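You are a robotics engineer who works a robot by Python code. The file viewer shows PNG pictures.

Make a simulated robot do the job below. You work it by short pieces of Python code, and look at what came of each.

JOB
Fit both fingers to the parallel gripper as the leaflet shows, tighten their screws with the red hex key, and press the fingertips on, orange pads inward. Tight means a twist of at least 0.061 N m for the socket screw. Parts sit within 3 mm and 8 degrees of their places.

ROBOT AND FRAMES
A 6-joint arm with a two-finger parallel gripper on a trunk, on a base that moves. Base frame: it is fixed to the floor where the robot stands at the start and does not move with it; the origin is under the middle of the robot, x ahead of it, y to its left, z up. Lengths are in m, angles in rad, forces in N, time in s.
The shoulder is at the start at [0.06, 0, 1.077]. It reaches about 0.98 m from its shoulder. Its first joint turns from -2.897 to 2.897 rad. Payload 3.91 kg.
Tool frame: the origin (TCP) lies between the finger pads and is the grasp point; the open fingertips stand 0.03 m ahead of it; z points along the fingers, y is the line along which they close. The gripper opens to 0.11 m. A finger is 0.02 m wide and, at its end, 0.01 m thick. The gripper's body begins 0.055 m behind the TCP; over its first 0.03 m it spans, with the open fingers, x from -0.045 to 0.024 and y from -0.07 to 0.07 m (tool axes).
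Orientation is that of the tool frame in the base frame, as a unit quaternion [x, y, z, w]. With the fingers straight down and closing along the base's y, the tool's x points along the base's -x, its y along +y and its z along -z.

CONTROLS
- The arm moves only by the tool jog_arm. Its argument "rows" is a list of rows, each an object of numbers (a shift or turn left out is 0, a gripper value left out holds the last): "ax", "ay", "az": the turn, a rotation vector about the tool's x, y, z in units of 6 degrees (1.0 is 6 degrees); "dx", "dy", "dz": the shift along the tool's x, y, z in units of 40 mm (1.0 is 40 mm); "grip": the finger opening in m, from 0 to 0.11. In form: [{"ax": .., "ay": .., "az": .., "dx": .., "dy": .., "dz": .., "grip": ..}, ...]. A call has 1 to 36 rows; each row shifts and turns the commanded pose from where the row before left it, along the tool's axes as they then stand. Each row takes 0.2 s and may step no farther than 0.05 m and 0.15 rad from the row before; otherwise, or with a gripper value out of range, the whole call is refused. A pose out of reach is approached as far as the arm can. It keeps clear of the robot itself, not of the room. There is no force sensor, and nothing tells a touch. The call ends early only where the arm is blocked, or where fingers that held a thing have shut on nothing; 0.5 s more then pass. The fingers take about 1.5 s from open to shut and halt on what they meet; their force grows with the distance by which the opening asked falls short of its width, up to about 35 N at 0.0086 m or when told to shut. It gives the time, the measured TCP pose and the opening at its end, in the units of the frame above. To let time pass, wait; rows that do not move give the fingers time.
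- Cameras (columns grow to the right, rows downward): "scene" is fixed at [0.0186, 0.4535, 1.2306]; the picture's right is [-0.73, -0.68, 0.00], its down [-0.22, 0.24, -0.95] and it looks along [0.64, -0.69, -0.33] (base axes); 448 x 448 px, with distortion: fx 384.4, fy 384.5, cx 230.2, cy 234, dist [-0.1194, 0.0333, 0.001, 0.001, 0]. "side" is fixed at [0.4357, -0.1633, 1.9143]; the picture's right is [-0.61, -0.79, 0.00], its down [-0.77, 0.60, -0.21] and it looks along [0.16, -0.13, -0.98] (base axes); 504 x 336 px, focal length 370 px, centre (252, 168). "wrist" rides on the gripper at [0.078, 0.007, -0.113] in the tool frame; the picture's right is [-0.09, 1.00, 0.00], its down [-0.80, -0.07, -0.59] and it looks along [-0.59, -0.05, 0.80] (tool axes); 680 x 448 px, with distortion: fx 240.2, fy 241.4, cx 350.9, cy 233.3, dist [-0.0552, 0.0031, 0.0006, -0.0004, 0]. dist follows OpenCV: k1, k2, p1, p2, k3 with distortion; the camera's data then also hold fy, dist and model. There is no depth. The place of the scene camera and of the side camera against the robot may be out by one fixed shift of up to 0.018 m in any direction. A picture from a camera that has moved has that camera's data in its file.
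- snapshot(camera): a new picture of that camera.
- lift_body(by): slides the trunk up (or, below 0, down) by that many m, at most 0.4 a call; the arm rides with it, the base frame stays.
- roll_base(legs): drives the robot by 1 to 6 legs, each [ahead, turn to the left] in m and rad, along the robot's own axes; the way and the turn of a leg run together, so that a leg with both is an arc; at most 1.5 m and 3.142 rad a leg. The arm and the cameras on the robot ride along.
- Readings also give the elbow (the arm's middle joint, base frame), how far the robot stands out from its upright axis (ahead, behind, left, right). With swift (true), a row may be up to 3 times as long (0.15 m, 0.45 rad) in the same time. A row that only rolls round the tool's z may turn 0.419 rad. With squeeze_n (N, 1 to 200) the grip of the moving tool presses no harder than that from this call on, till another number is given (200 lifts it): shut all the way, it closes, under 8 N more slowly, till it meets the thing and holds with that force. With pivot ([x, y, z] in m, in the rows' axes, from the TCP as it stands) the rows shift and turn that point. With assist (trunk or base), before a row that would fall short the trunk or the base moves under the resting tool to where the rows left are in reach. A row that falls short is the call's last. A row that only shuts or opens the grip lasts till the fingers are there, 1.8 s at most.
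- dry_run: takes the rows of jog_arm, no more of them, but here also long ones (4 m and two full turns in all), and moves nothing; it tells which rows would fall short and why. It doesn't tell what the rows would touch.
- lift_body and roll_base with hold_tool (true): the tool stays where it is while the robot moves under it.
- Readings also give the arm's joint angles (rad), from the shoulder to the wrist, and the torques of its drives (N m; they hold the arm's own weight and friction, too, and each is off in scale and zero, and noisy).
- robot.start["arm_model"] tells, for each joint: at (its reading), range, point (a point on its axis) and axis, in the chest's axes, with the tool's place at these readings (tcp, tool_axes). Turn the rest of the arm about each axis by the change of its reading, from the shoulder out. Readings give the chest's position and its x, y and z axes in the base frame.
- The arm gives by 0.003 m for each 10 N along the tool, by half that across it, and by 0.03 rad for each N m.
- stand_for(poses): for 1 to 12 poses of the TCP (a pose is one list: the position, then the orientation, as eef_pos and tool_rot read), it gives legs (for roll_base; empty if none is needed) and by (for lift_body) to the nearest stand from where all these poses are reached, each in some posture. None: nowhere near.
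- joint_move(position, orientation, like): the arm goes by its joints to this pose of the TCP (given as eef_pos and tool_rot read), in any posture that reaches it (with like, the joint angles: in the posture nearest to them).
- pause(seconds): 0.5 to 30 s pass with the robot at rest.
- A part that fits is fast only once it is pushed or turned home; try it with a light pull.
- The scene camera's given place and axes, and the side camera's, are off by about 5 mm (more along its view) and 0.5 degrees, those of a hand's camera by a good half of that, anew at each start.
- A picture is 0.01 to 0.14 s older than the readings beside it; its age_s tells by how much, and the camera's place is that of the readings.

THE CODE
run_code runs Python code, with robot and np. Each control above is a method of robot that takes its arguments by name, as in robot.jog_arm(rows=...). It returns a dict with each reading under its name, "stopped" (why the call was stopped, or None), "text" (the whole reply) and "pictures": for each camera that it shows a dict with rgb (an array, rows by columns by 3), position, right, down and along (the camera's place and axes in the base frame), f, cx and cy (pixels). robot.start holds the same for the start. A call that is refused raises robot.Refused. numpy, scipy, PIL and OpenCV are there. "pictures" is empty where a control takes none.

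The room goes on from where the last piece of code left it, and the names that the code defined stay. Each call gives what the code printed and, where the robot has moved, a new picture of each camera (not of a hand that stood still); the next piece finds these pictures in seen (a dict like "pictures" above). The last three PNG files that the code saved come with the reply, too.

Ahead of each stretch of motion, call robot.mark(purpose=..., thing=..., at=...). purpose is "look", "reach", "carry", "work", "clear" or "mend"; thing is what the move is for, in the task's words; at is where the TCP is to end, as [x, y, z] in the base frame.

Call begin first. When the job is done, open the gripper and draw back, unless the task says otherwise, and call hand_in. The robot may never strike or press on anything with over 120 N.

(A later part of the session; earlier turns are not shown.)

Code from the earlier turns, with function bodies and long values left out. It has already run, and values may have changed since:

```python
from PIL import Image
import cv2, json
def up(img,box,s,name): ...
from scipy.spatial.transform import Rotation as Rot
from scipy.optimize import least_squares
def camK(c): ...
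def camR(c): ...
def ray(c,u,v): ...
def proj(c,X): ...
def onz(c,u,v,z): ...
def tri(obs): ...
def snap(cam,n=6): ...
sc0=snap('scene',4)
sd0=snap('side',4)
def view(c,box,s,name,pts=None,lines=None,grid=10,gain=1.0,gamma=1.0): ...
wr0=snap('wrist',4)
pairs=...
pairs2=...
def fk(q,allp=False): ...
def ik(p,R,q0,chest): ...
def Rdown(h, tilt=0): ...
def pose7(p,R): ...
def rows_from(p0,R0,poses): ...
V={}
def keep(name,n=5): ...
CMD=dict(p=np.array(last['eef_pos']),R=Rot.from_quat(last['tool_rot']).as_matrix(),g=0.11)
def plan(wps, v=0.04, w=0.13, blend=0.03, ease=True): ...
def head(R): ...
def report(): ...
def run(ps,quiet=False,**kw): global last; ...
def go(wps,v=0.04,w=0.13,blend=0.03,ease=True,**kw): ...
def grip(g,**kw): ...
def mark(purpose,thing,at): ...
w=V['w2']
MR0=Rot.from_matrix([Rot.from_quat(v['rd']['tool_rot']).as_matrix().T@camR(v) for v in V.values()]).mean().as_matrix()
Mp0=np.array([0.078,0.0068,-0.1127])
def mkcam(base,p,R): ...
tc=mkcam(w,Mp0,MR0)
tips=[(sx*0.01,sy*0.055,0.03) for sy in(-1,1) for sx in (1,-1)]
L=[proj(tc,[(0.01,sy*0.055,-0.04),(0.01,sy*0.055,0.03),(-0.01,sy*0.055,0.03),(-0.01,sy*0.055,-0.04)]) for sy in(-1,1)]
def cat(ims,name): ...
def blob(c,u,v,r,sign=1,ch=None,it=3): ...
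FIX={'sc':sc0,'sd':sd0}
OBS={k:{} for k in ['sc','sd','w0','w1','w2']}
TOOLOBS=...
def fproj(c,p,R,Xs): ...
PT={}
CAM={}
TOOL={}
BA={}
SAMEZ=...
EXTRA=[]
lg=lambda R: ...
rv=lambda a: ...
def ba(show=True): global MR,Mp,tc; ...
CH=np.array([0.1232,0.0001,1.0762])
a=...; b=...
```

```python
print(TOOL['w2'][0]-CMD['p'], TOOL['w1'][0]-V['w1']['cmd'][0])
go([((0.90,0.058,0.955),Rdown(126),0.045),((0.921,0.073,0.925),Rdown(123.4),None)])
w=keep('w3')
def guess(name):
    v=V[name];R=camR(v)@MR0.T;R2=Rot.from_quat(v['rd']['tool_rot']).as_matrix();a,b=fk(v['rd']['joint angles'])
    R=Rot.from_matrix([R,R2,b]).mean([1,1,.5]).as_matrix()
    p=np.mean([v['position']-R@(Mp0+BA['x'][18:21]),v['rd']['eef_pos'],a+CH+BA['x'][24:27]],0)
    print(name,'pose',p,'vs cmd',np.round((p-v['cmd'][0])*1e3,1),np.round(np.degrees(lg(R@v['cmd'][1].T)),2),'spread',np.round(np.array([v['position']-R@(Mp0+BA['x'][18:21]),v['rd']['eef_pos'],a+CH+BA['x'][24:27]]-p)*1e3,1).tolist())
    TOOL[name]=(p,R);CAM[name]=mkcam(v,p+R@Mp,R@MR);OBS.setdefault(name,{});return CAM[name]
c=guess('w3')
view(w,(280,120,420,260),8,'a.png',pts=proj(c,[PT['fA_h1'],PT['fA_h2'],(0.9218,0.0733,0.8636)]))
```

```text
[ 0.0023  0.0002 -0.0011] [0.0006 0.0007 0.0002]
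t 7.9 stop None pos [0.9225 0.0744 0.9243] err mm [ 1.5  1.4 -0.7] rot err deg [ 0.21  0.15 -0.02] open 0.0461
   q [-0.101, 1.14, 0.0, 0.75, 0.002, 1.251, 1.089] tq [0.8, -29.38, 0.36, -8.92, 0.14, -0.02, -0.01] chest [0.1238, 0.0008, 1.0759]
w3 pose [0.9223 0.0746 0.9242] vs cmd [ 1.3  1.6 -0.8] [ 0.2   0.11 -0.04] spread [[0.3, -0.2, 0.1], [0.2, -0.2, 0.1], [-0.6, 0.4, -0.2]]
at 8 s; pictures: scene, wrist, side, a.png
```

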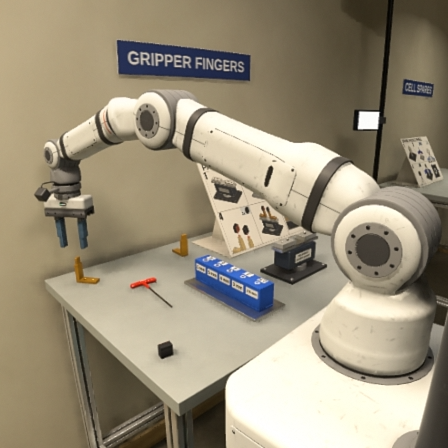

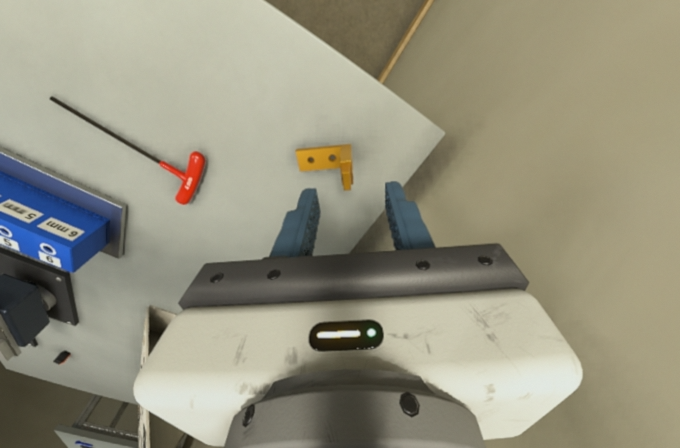

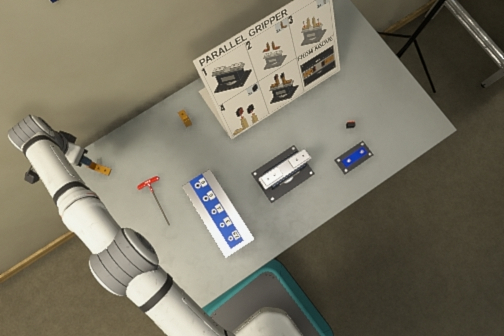

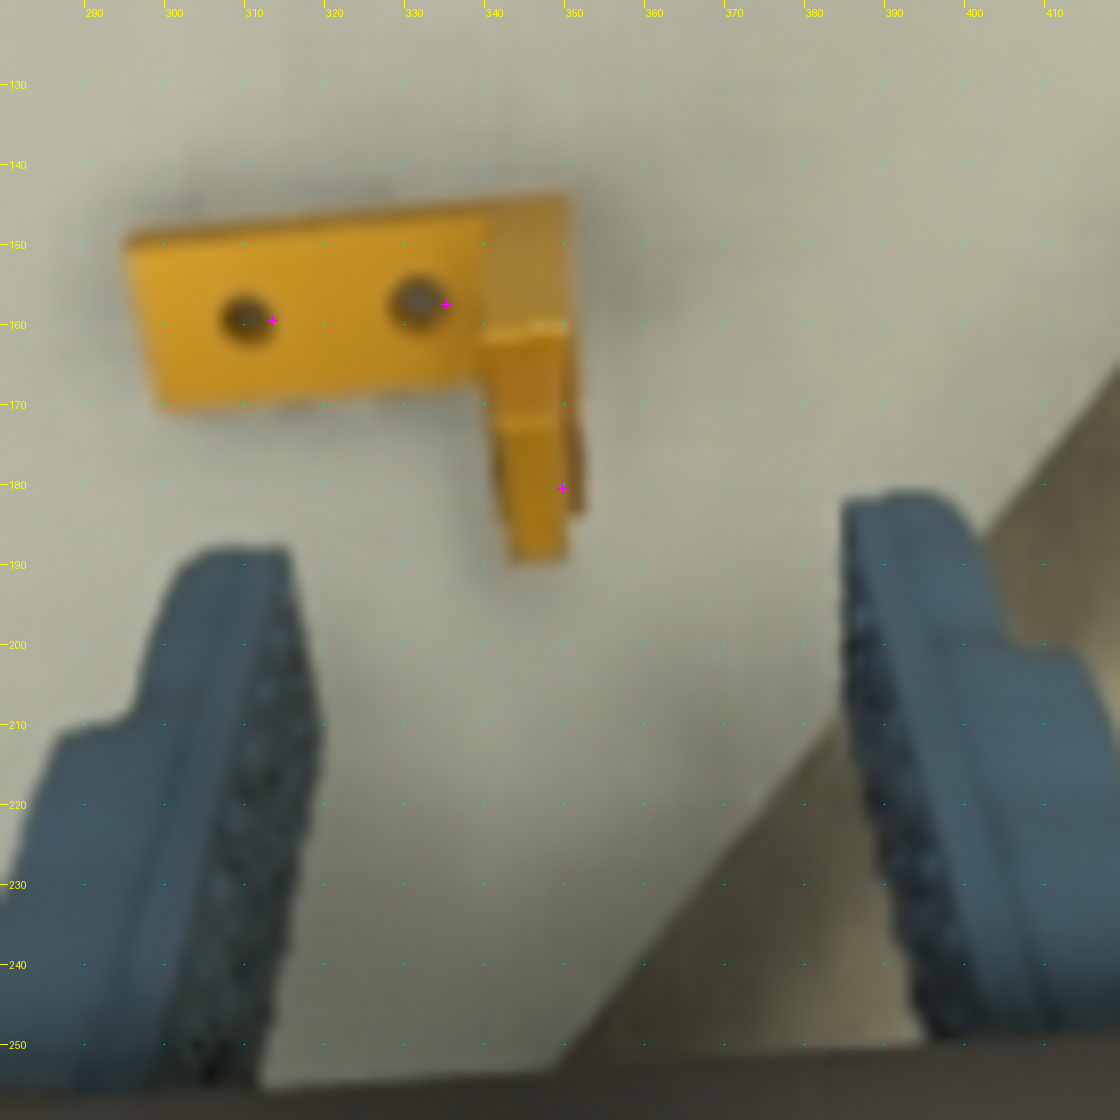

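```python
OBS['w3'].update(fA_h1=blob(w,331.8,157.3,5.5,-1,0),fA_h2=blob(w,310.5,159.5,5.5,-1,0))
print(OBS['w3'])
view(w,(30,80,220,220),7,'a.png',pts=proj(c,[PT['keytip']]))
view(w,(0,220,100,380),7,'b.png',pts=proj(c,[PT[k] for k in('rack6','rack5','plate_BL','plate_BR')]))
OBS['w3'].update(rack6=blob(w,50,252,4.5,-1,0)+(0.5,),keytip=(50.7,97.7,.6))
print(OBS['w3'])
EXTRA.append(lambda P:(np.linalg.norm(P['fA_h1']-P['fA_h2'])-0.022)/.001)
ba(['fA_h1','fA_h2','fB_h2','holeL','holeR','keytip']);c=CAM['w3']
z=PT['fA_h1'][2]
d=PT['fA_h2']-PT['fA_h1'];print(np.linalg.norm(d),np.degrees(np.arctan2(d[1],d[0])))
d/=np.linalg.norm(d);n=np.array([-d[1],d[0],0])
def loc(P_): return np.round([(P_-PT['fA_h1'])@d*1e3,(P_-PT['fA_h1'])@n*1e3],1)
for uv in [(294.7,150.7),(299,171.3),(340,167.3),(340.5,146.3)]: print('foot',loc(onz(c,*uv,z)))
print('bottom',loc(onz(c,350.7,143.3,z-.006)))
for zz in (0.845,0.848,0.851,0.854): print(zz,[loc(onz(c,*uv,zz)) for uv in [(339.5,161.7),(351.5,160.5),(353,184)]])
for zz in (0.860,0.863,0.866,0.869): print(zz,[loc(onz(c,*uv,zz)) for uv in [(342,172.7),(349.5,172),(350.5,189.7),(343.3,190.3)]])
print(proj(tc,[(.01,-.023,.03),(.01,.023,.03),(-.01,-.023,.03)]))
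```

```text
{'fA_h1': (332.05, 157.58), 'fA_h2': (310.41, 159.59)}
{'fA_h1': (332.05, 157.58), 'fA_h2': (310.41, 159.59), 'rack6': (47.77, 248.79, 0.5), 'keytip': (50.7, 97.7, 0.6)}
cost 44.6 dof 142 mount mm [-0.6  2.5 -6. ] +- [0.3 0.4 0.5] deg [-0.05  0.19  0.07] +- [0.11 0.07 0.1 ] Mp [ 0.0796  0.0063 -0.119 ]
fA_h1 [0.9067 0.0643 0.8073] [0.5 0.7 1.7]
fA_h2 [0.8884 0.0522 0.8073] [0.5 0.8 1.7]
fB_h2 [ 0.8944 -0.2372  0.8073] [1.2 1.2 1.7]
holeL [ 0.5577 -0.3104  0.8956] [0.7 0.5 1.1]
holeR [ 0.5507 -0.4293  0.8956] [0.7 0.7 1.1]
keytip [ 0.638  -0.0077  0.7997] [0.7 0.8 0.7]
0.021917867801586246 -146.5900869384324
foot [ 35.7 -10.3]
foot [35.9 11. ]
foot [-6.7 10.7]
foot [ -9.6 -10.3]
bottom [-19.6 -10.6]
0.845 [array([-9.8, -8.5]), array([-20. ,  -8.6]), array([-19.5,  12.8])]
0.848 [array([-10. ,  -9.6]), array([-20.1,  -9.7]), array([-19.5,  11.5])]
0.851 [array([-10.3, -10.7]), array([-20.1, -10.8]), array([-19.6,  10.1])]
0.854 [array([-10.5, -11.7]), array([-20.2, -11.8]), array([-19.7,   8.7])]
0.86 [array([-11.9,  -4.7]), array([-18. ,  -4.7]), array([-17.4,  10.9]), array([-11.3,  10.9])]
0.863 [array([-12.1,  -5.9]), array([-18.1,  -5.9]), array([-17.5,   9.4]), array([-11.5,   9.4])]
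0.866 [array([-12.3,  -7.1]), array([-18.2,  -7.1]), array([-17.6,   7.9]), array([-11.7,   7.9])]
0.869 [array([-12.5,  -8.3]), array([-18.3,  -8.4]), array([-17.7,   6.5]), array([-12. ,   6.5])]
[[316.1322 187.0706]
 [384.1229 181.4452]
 [320.8572 212.2363]]
at 8 s; pictures: a.png, b.png
```

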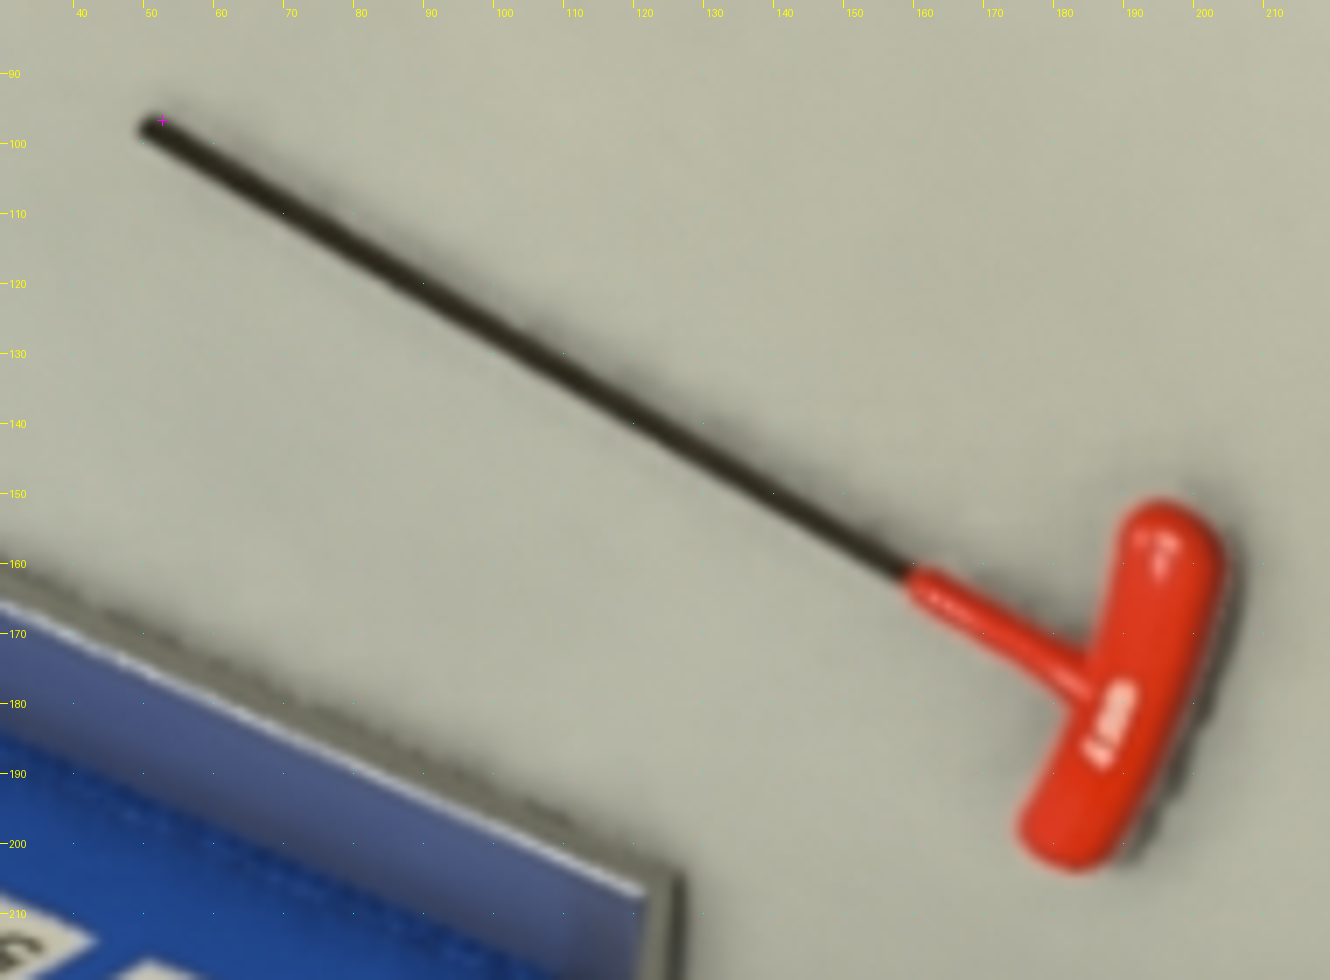

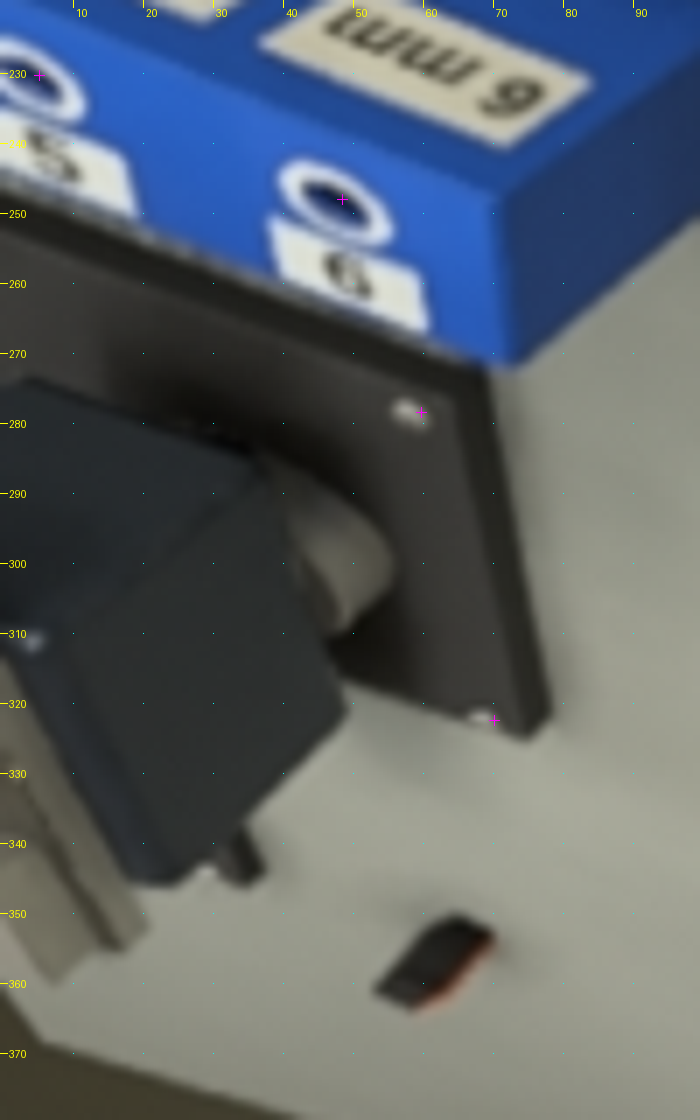

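```python
OBS['w3'].update(plate_BL=(57.8,278.2,.6),rack5=(4.3,231,.7))
gA=PT['fA_h1']-0.015*d;gA[2]=0.859
OFF=TOOL['w3'][0]-CMD['p'];print(gA,OFF)
go([(gA-OFF+[0,0,.03],None,0.03),(gA-OFF,None,0.026)],v=0.02)
grip(0.0)
w=keep('w4');c=guess('w4')
view(w,(270,140,410,260),9,'a.png',pts=proj(c,[PT['fA_h1'],PT['fA_h2']]))
```

```text
[0.9192 0.0726 0.859 ] [ 0.0014  0.0015 -0.0008]
t 9.4 stop None pos [0.918  0.0706 0.8589] err mm [ 0.2 -0.5 -0.9] rot err deg [ 0.16  0.3  -0.02] open 0.0258
   q [-0.094, 1.203, 0.0, 0.798, 0.002, 1.141, 1.084] tq [0.1, -29.52, 0.14, -8.52, 0.02, -0.09, 0.04] chest [0.124, 0.0007, 1.0759]
t 10.1 stop None pos [0.9183 0.0731 0.8596] err mm [ 0.5  2.  -0.2] rot err deg [ 0.16  0.3  -0.02] open 0.0091
   q [-0.096, 1.203, 0.0, 0.799, 0.002, 1.141, 1.086] tq [0.12, -29.0, 0.18, -9.47, 0.04, 0.01, 0.04] chest [0.1239, 0.0008, 1.0759]
w4 pose [0.9185 0.0716 0.8599] vs cmd [0.7 0.6 0.2] [ 0.15  0.23 -0.07] spread [[0.5, -0.6, 0.4], [-0.2, 1.5, -0.3], [-0.3, -0.9, -0.1]]
at 10 s; pictures: scene, wrist, side, a.png
```

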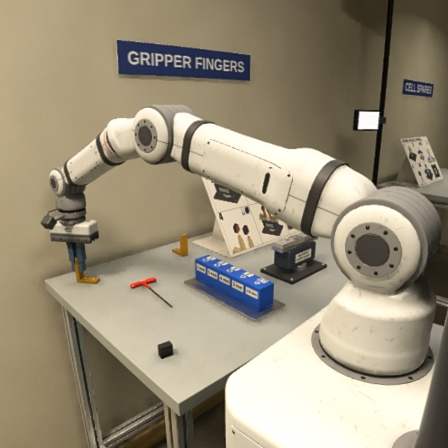

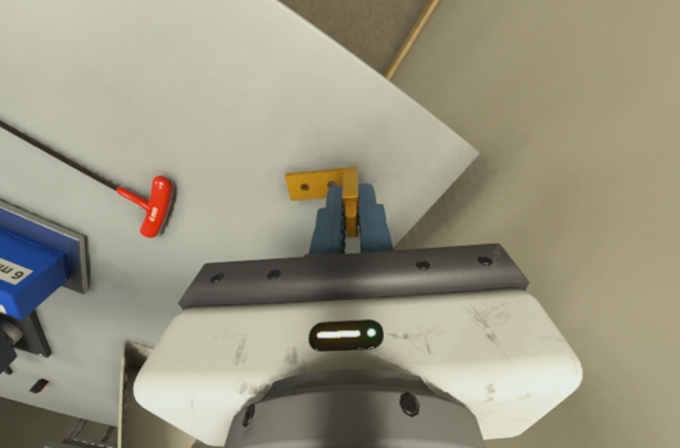

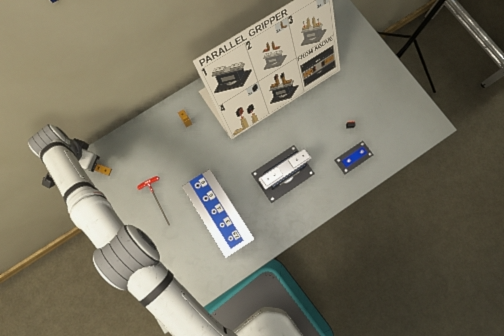

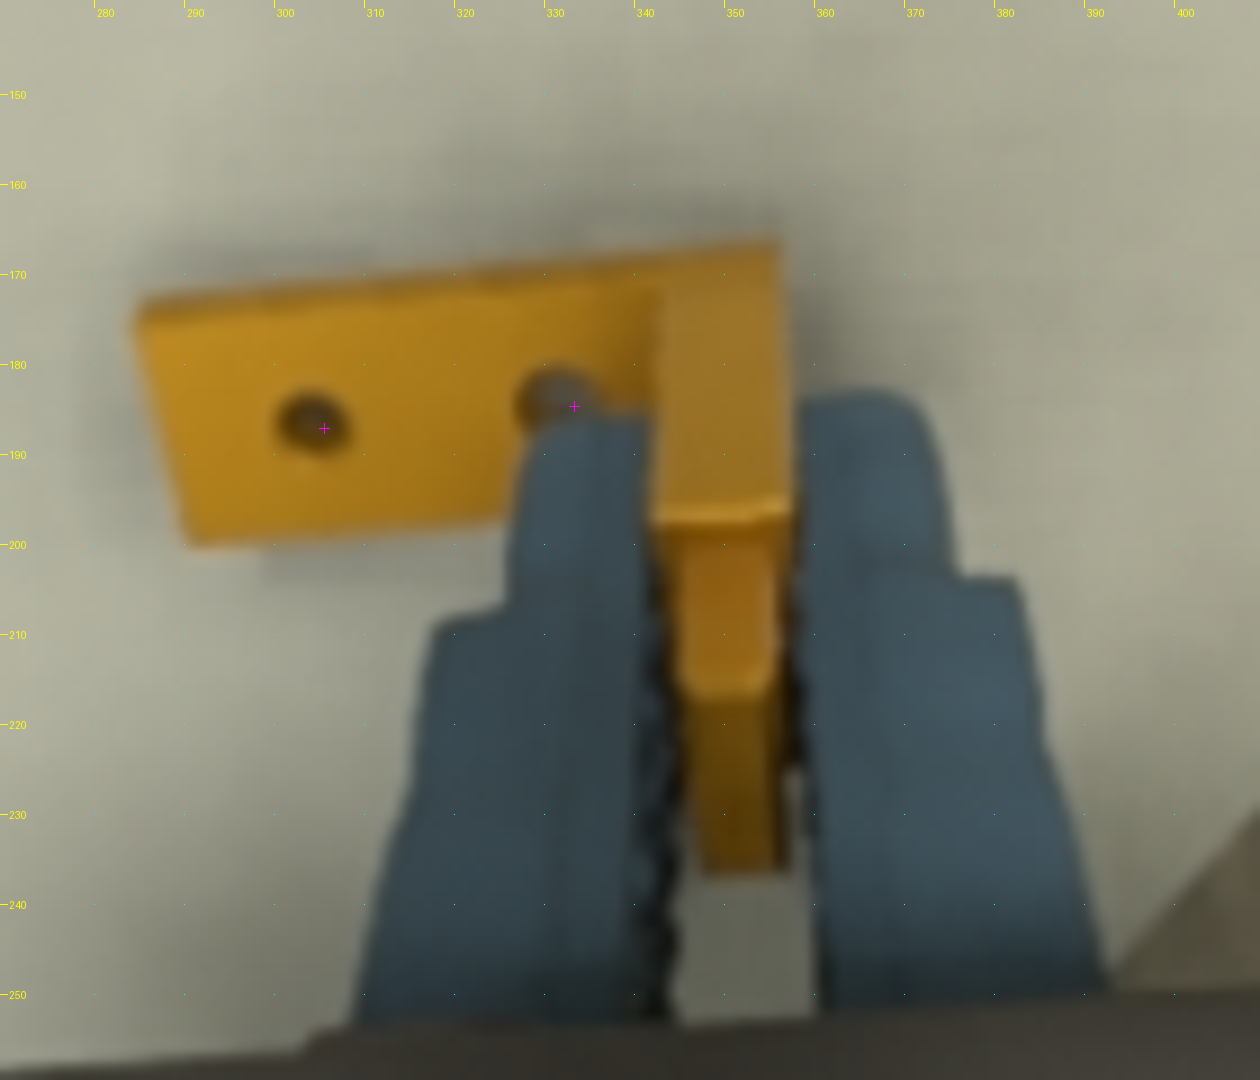

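```python
u=PT['holeL']-PT['holeR'];u[2]=0;u/=np.linalg.norm(u);HJ=np.degrees(np.arctan2(u[1],u[0]))+90;print(HJ)
tA=PT['holeR']+0.037*u;tA[2]=0.957
mark('carry','finger',tA)
p=CMD['p'].copy()
go([(p+[0,0,0.06],None,None),((0.60,-0.33,1.01),Rdown(HJ-5),None),(tA+[-.0015,-.0005,0.04],Rdown(HJ),None),(tA+[-.0015,-.0005,0.016],None,None)],v=0.035)
w=keep('w5');c=guess('w5')
view(w,(260,130,480,240),7,'a.png',pts=proj(c,[PT['holeL'],PT['holeR']]))
```

```text
176.65116704419552
t 14.9 stop None pos [ 0.5543 -0.3916  0.9722] err mm [ 2.9  1.3 -0.8] rot err deg [ 0.12  0.11 -0.09] open 0.0091
   q [0.815, 0.546, 0.0, 1.766, 0.003, 0.829, -0.757] tq [-0.21, -20.69, -0.14, -8.1, -0.09, -0.09, 0.05] chest [0.1239, 0.0007, 1.0759]
w5 pose [ 0.5535 -0.3915  0.9718] vs cmd [ 2.2  1.3 -1.2] [ 0.13  0.06 -0.14] spread [[-0.3, 0.6, -0.4], [0.8, -0.1, 0.4], [-0.5, -0.6, 0.1]]
at 15 s; pictures: scene, wrist, side, a.png
```

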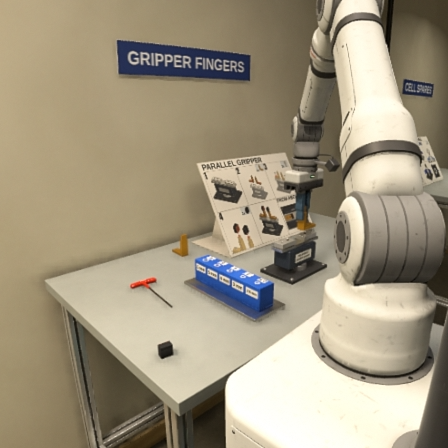

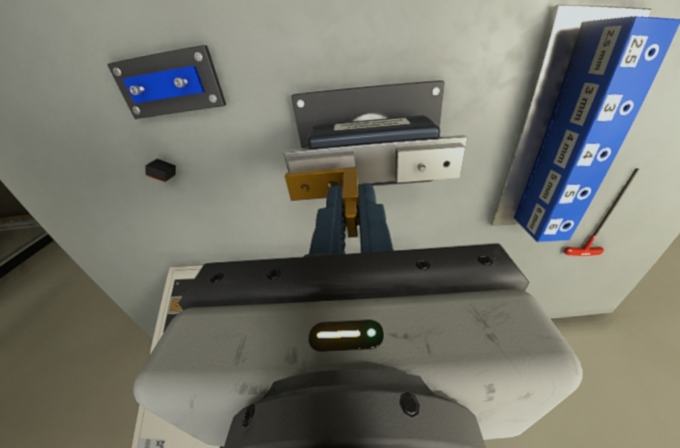

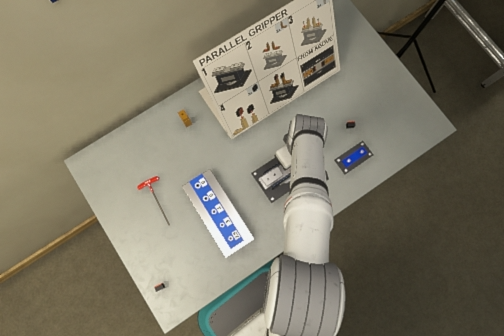

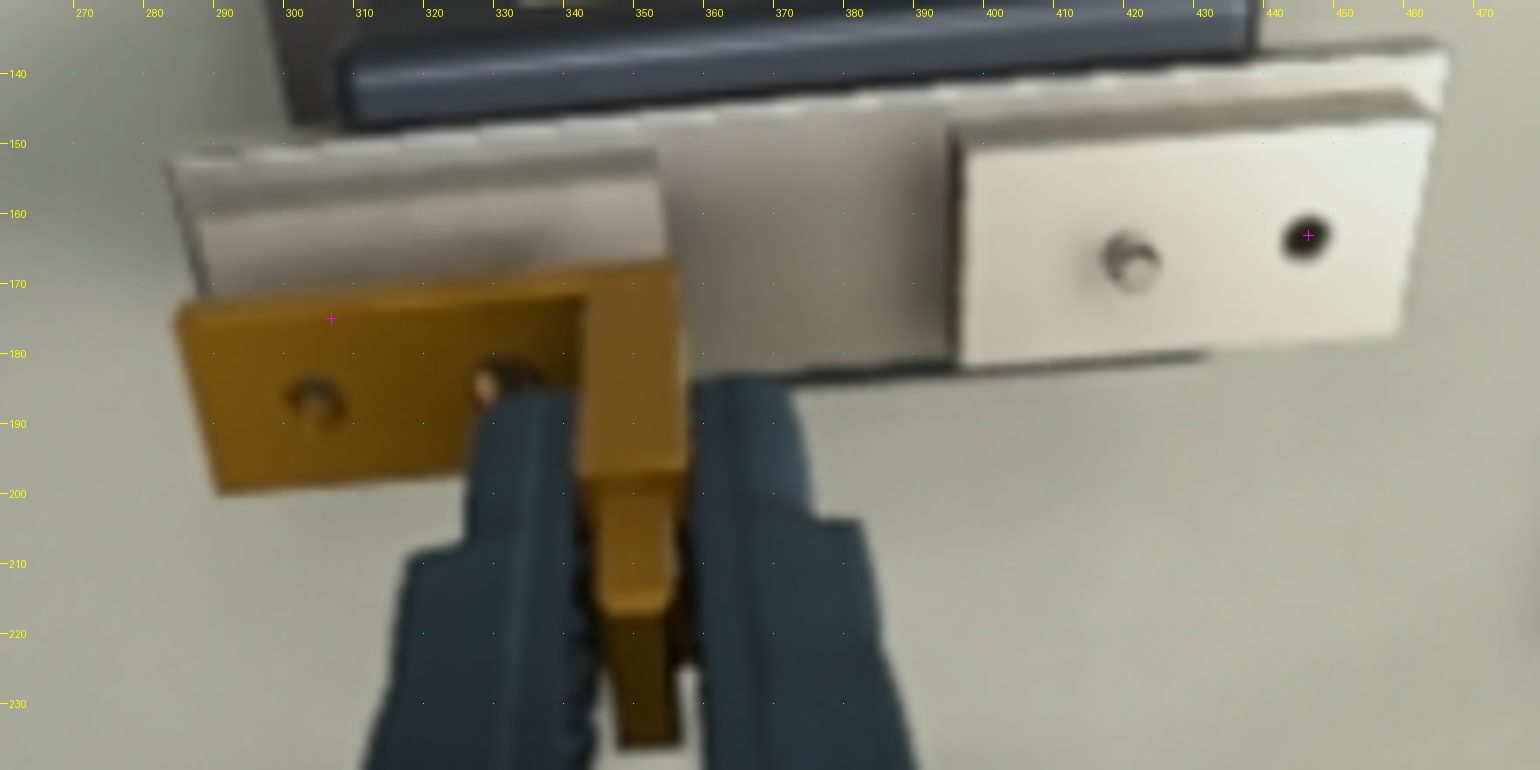

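```python
def auto(name,keys):
    c=CAM[name];out=[]
    for k in keys:
        uv=proj(c,PT[k])[0];dep=(PT[k]-c['position'])@c['along'];px=240/dep/1000
        if not(6<uv[0]<674 and 6<uv[1]<440): continue
        if k.startswith(('sh_','plate')): b=blob(V[name],*uv,max(5.6*px,2.6))
        elif k.startswith('rack'): b=blob(V[name],*uv,4.5*px,-1,0)
        else: b=blob(V[name],*uv,4.3*px,-1,0)
        e=np.array(b)-uv
        if np.abs(e).max()<2: OBS[name][k]=b
        out.append(f'{k}{np.round(e,1)}')
    print(' '.join(out))
LM=['sh_FL','sh_BL','sh_FR','sh_BR','plate_FL','plate_FR','rack25','rack3','rack4','rack5','rack6']
auto('w5',LM+['holeL']);OBS['w5']['keytip']=(636.5,169,.8)
OBS['w5'].update(jL1=(397.3,151.8,.4),jL2=(464.8,146.6,.4),jL3=(459.5,177.5,.4),jL4=(396.7,182.3,.4),jR1=(287.5,161.3,.4),jR2=(353.2,155.4,.4))
OBS['w2'].update(jL1=(306.3,145.3,.4),jL2=(365.6,146.8,.4),jL3=(364.7,174.6,.4),jL4=(308,173.6,.4),jR1=(208.8,144.2,.4),jR2=(267.3,144.6,.4),jR3=(272.8,172.8,.4),jR4=(216.2,171.8,.4))
SAMEZ[3]+=['jL1','jL2','jL3','jL4','jR1','jR2','jR3','jR4']
for k in ('jR3','jR4'): PT[k]=onz(CAM['w2'],*OBS['w2'][k][:2],0.8956)
ba(SAMEZ[3]+['fA_h1','sh_FL','plate_FL','rack3'])
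u=PT['holeL']-PT['holeR'];print(np.linalg.norm(u));u[2]=0;u/=np.linalg.norm(u);nx=np.array([u[1],-u[0],0]);C0=(PT['holeL']+PT['holeR'])/2
J=lambda P_:np.round(np.array([(P_-C0)@nx,(P_-C0)@u,P_[2]-C0[2]])*1e3,2)
for k in SAMEZ[3]+['plate_FL','plate_FR','plate_BL']: print(k,J(PT[k]))
c=CAM['w5']
for h in (.004,.005,.006,.007): print('pin top',J(onz(c,421.8,168.2,C0[2]+h)),J(onz(CAM['w2'],247.3,161,C0[2]+h)))
def ontool(uv,z):
    o,d=ray(tc,*uv);return o+d*(z-o[2])/d[2]
h2=blob(V['w4'],304.3,186.7,6,-1,0);print(h2)
p,R=TOOL['w5']
for z in (0.052,0.054,0.056):
    q=[ontool(uv,z) for uv in [h2,(331.5,184.2),(284.2,175.7),(290.2,200.5),(342.7,171.3)]]
    print(z,np.round(np.array(q)[:,:2]*1e3,1).tolist(),[J(p+R@a) for a in q[:2]])
print(p,J(p))
```

```text
sh_FL[-0.2 -0.1] sh_BL[-0.2  0.2] sh_FR[-0.3  0. ] sh_BR[-0.5 -0. ] plate_FL[0.9 0. ] plate_FR[0.2 0.2] rack25[0.9 0.5] rack3[0.8 0.1] rack4[0.6 0.2] rack5[0.4 0.2] rack6[0.4 0.2] holeL[-0.4  0.5]
cost 73.3 dof 196 mount mm [-0.6  2.3 -6.1] +- [0.3 0.3 0.5] deg [-0.13  0.18  0.03] +- [0.09 0.06 0.08] Mp [ 0.0798  0.0064 -0.1189]
   w5 [('keytip', array([ 0.5, -0.7]))]
holeL [ 0.5583 -0.3106  0.8947] [0.5 0.4 0.9]
holeR [ 0.5514 -0.4302  0.8947] [0.6 0.5 0.9]
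jL1 [ 0.5425 -0.3512  0.8947] [0.5 0.4 0.9]
jL2 [ 0.5457 -0.2963  0.8947] [0.5 0.5 0.9]
jL3 [ 0.5728 -0.2975  0.8947] [0.6 0.5 0.9]
jL4 [ 0.5697 -0.353   0.8947] [0.6 0.4 0.9]
jR1 [ 0.5368 -0.4423  0.8947] [0.5 0.5 0.9]
jR2 [ 0.5402 -0.3873  0.8947] [0.5 0.4 0.9]
jR3 [ 0.5675 -0.3878  0.8947] [0.7 0.6 0.9]
jR4 [ 0.5638 -0.4444  0.8947] [0.7 0.7 0.9]
fA_h1 [0.9067 0.0642 0.8074] [0.5 0.7 1.6]
sh_FL [ 0.4465 -0.5277  0.806 ] [0.6 0.5 0.9]
plate_FL [ 0.514  -0.2964  0.8086] [0.5 0.5 0.8]
rack3 [ 0.538  -0.1339  0.8637] [0.5 0.7 0.6]
0.11977971103106307
holeL [ 0.   59.89  0.01]
holeR [ -0.   -59.89  -0.01]
jL1 [-13.49  18.43  -0.01]
jL2 [-13.46  73.43  -0.01]
jL3 [13.68 73.83 -0.01]
jL4 [13.76 18.22 -0.01]
jR1 [-13.84 -72.87  -0.02]
jR2 [-13.64 -17.73  -0.02]
jR3 [ 13.58 -16.6   -0.01]
jR4 [ 13.2  -73.41  -0.01]
plate_FL [-45.09  71.45 -86.11]
plate_FR [-45.67 -70.58 -86.13]
plate_BL [ 46.04  71.75 -86.11]
pin top [ 0.82 38.39  4.  ] [  0.44 -37.71   4.  ]
pin top [ 0.4  38.12  5.  ] [  0.07 -37.28   5.  ]
pin top [-0.02 37.84  6.  ] [ -0.3  -36.84   6.  ]
pin top [-0.44 37.56  7.  ] [ -0.67 -36.4    7.  ]
(304.42, 186.65)
0.052 [[0.9, -36.4], [1.0, -15.1], [11.2, -49.9], [-10.1, -50.3], [10.6, -5.4]] [array([ -1.04, -57.46,  24.81]), array([ -1.1 , -36.18,  24.85])]
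0.054 [[-0.0, -36.9], [0.1, -15.4], [10.4, -50.6], [-11.1, -51.0], [9.8, -5.5]] [array([ -0.12, -57.96,  22.81]), array([ -0.18, -36.43,  22.85])]
0.056 [[-1.0, -37.4], [-0.9, -15.6], [9.6, -51.2], [-12.2, -51.6], [9.0, -5.6]] [array([  0.8 , -58.45,  20.81]), array([  0.74, -36.68,  20.84])]
[ 0.5536 -0.3915  0.9716] [ -0.03 -21.17  76.87]
at 15 s; pictures: none, as the robot has not moved
```

```python
def locate(name,keys=None):
    guess(name);auto(name,keys or LM)
    p0_,R0_=TOOL[name];o=OBS[name];ks=list(o)
    Xs=np.array([PT[k] for k in ks]);uv=np.array([o[k][:2] for k in ks])
    def f(x):
        R=rv(x[3:])@R0_;p=p0_+x[:3]
        return np.r_[((fproj(wr0,p+R@Mp,R@MR,Xs)-uv)/.2).ravel(),x[:3]/.0004,x[3:]/.0009]
    s=least_squares(f,np.zeros(6),x_scale=1e-3,loss='soft_l1',f_scale=2);p=p0_+s.x[:3];R=rv(s.x[3:])@R0_
    TOOL[name]=(p,R);CAM[name]=mkcam(V[name],p+R@Mp,R@MR)
    print('located',p,'J',J(p),'head',round(head(R),2),'tilt',np.round(np.degrees(R[:2,2]),2),'vs cmd',np.round((p-V[name]['cmd'][0])*1e3,2),'rms',round(np.sqrt(np.mean(s.fun**2)),2))
    return CAM[name]
go([(CMD['p']-0.00175*u+[0,0,-0.0085],Rdown(HJ+0.1),None)],v=0.005)
w=keep('w6');c=locate('w6',LM+['holeL'])
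view(w,(260,130,480,240),7,'a.png',pts=proj(c,[PT['holeL'],PT['holeR']]))
```

```text
t 16.2 stop None pos [ 0.5528 -0.3918  0.9642] err mm [ 1.5  2.8 -0.3] rot err deg [ 0.12  0.11 -0.19] open 0.0091
   q [0.817, 0.56, 0.0, 1.77, 0.005, 0.812, -0.759] tq [-0.07, -19.92, 0.03, -8.28, -0.01, -0.12, 0.07] chest [0.1237, 0.0007, 1.0759]
w6 pose [ 0.5529 -0.3925  0.9639] vs cmd [ 1.7  2.2 -0.6] [ 0.13  0.01 -0.19] spread [[0.2, -0.5, 0.4], [-0.1, 0.7, 0.3], [-0.1, -0.2, -0.7]]
sh_FL[-0.2 -0.5] sh_BL[-0.  -0.3] sh_FR[ 0.1 -0.1] sh_BR[-0.2 -0.1] plate_FL[ 0.5 -0.6] plate_FR[ 0.1 -0.3] rack25[ 0.8 -0.9] rack3[ 0.8 -0.8] rack4[ 0.7 -0.6] rack5[ 0.7 -0.7] rack6[ 0.8 -0.5] holeL[ 0.3 -0.5]
located [ 0.5533 -0.3928  0.9637] J [ -0.27 -22.42  69.02] head 176.49 tilt [0.   0.12] vs cmd [ 2.03  1.88 -0.79] rms 0.57
at 16 s; pictures: scene, wrist, side, a.png
```

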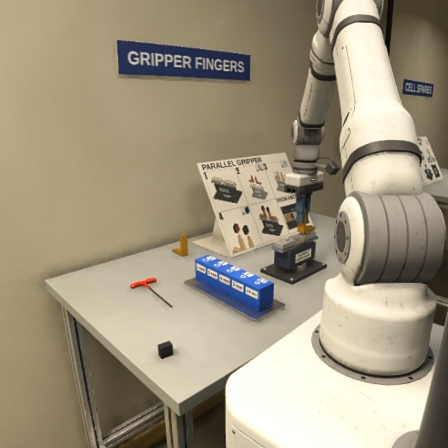

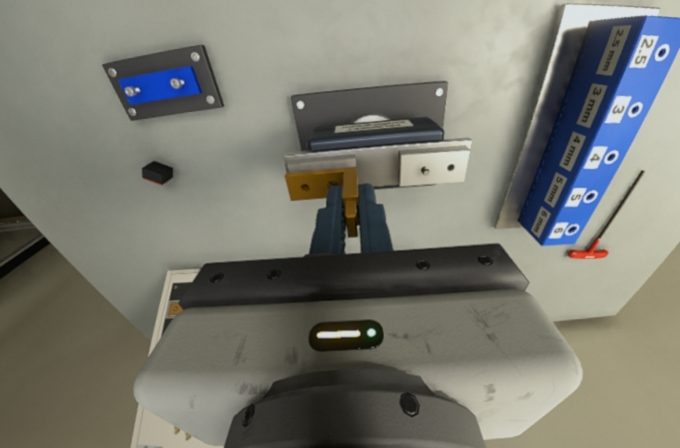

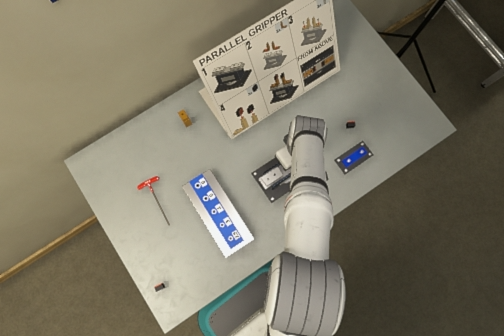

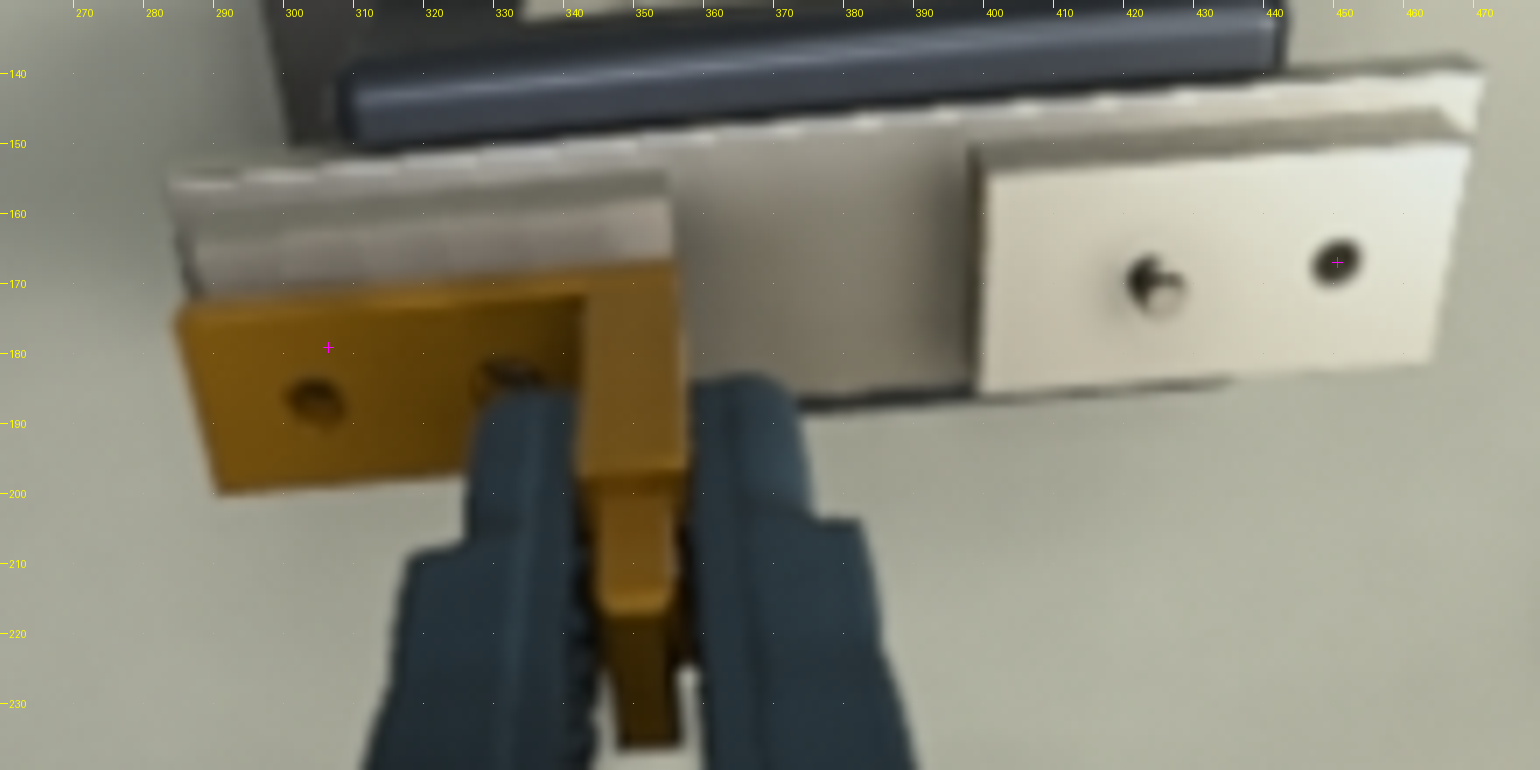

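```python
p=CMD['p']-0.0005*u+0.0002*nx
go([(p+[0,0,-0.002],Rdown(HJ+0.2),None),(p+[0,0,-0.009],None,None)],v=0.003)
w=keep('w7');c=locate('w7',LM+['holeL'])
view(w,(260,130,480,240),7,'a.png',pts=proj(c,[PT['holeL'],PT['holeR'],PT['holeR']+[0,0,.007]]),gamma=.7)
```

```text
t 17.3 stop None pos [ 0.5528 -0.3933  0.956 ] err mm [1.4 1.9 0.5] rot err deg [ 0.23 -0.01 -0.29] open 0.0091
   q [0.82, 0.571, 0.0, 1.773, 0.007, 0.798, -0.764] tq [1.66, -19.91, -0.05, -7.05, -0.25, -0.11, 0.03] chest [0.1238, 0.0008, 1.0759]
w7 pose [ 0.5525 -0.3936  0.9564] vs cmd [1.1 1.6 0.9] [ 0.24 -0.04 -0.29] spread [[0.2, 0.0, 0.5], [0.3, 0.3, -0.4], [-0.5, -0.3, -0.0]]
sh_FL[-0.3 -0.3] sh_BL[-0.2 -0.3] sh_FR[-0.2 -0.1] sh_BR[-0.2 -0.2] plate_FL[ 0.2 -0.5] plate_FR[-0.1 -0.3] rack25[ 0.3 -0.8] rack3[ 0.4 -0.7] rack4[ 0.4 -0.6] rack5[ 0.4 -0.5] rack6[ 0.3 -0.3] holeL[-0.3 -0.6]
located [ 0.5529 -0.3935  0.9564] J [ -0.62 -23.14  61.71] head 176.51 tilt [0.04 0.23] vs cmd [1.46 1.69 0.9 ] rms 0.47
at 17 s; pictures: scene, wrist, side, a.png
```

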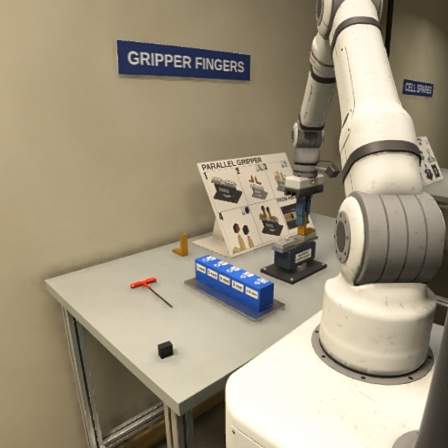

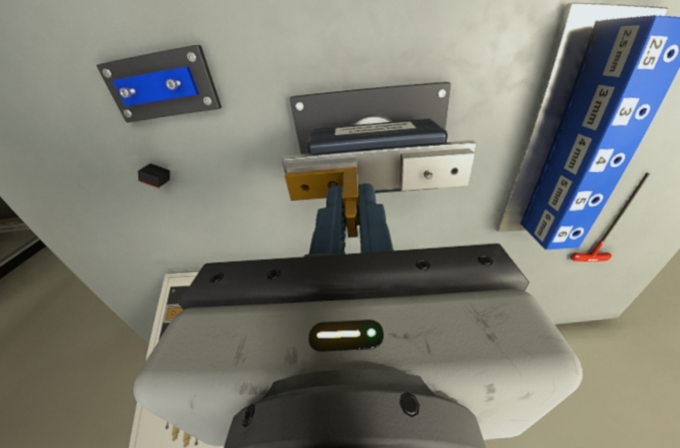

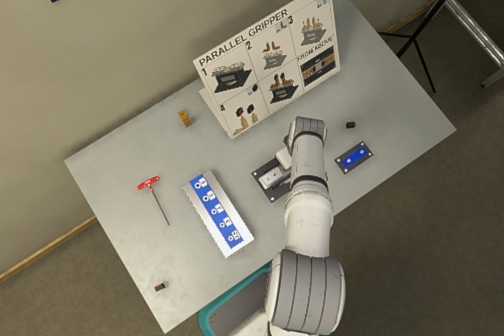

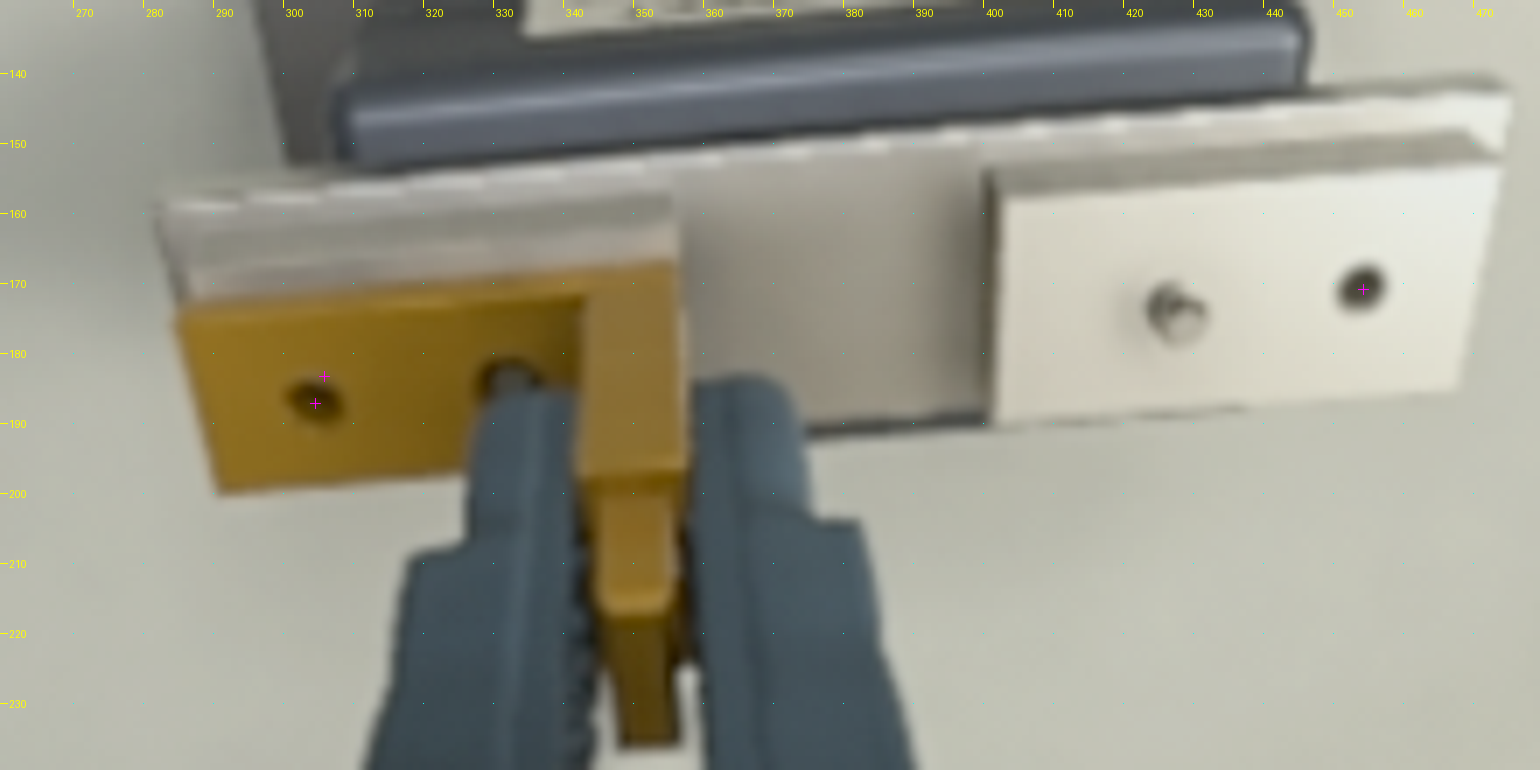

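```python
mark('work','finger',TOOL['w7'][0])
go([(CMD['p']+[0,0,-0.0035],None,None)],v=0.002)
w=keep('w8');c=locate('w8',LM+['holeL'])
view(w,(260,130,480,240),7,'a.png',pts=proj(c,[PT['holeL'],PT['holeR'],PT['holeR']+[0,0,.007]]),gamma=.7)
s=snap('scene');view(s,(265,190,335,260),12,'b.png')
```

```text
t 18.4 stop None pos [ 0.5538 -0.3934  0.9548] err mm [2.4 1.8 2.8] rot err deg [ 0.    0.11 -0.17] open 0.0091
   q [0.817, 0.576, 0.0, 1.77, -0.002, 0.798, -0.757] tq [1.91, -16.64, 0.02, -7.28, -0.59, -0.75, -0.01] chest [0.1241, 0.0006, 1.0757]
w8 pose [ 0.5531 -0.3937  0.9548] vs cmd [1.6 1.4 2.8] [ 0.02  0.16 -0.18] spread [[-0.4, 0.1, 0.2], [0.7, 0.3, 0.0], [-0.3, -0.4, -0.2]]
sh_FL[-0.3  0.6] sh_BL[-0.2  0.3] sh_FR[0.2 0.6] sh_BR[0.2 0.8] plate_FL[-0.6 -0.4] plate_FR[-0.5  0.1] rack25[-0.9 -1.1] rack3[-0.6 -1.2] rack4[-0.4 -1. ] rack5[-0.2 -1. ] rack6[-0.  -0.8] holeL[-1.  -0.7]
located [ 0.5532 -0.3933  0.9553] J [ -0.31 -22.99  60.57] head 176.51 tilt [-0.18  0.03] vs cmd [1.78 1.83 3.27] rms 0.79
at 18 s; pictures: scene, wrist, side, a.png, b.png
```

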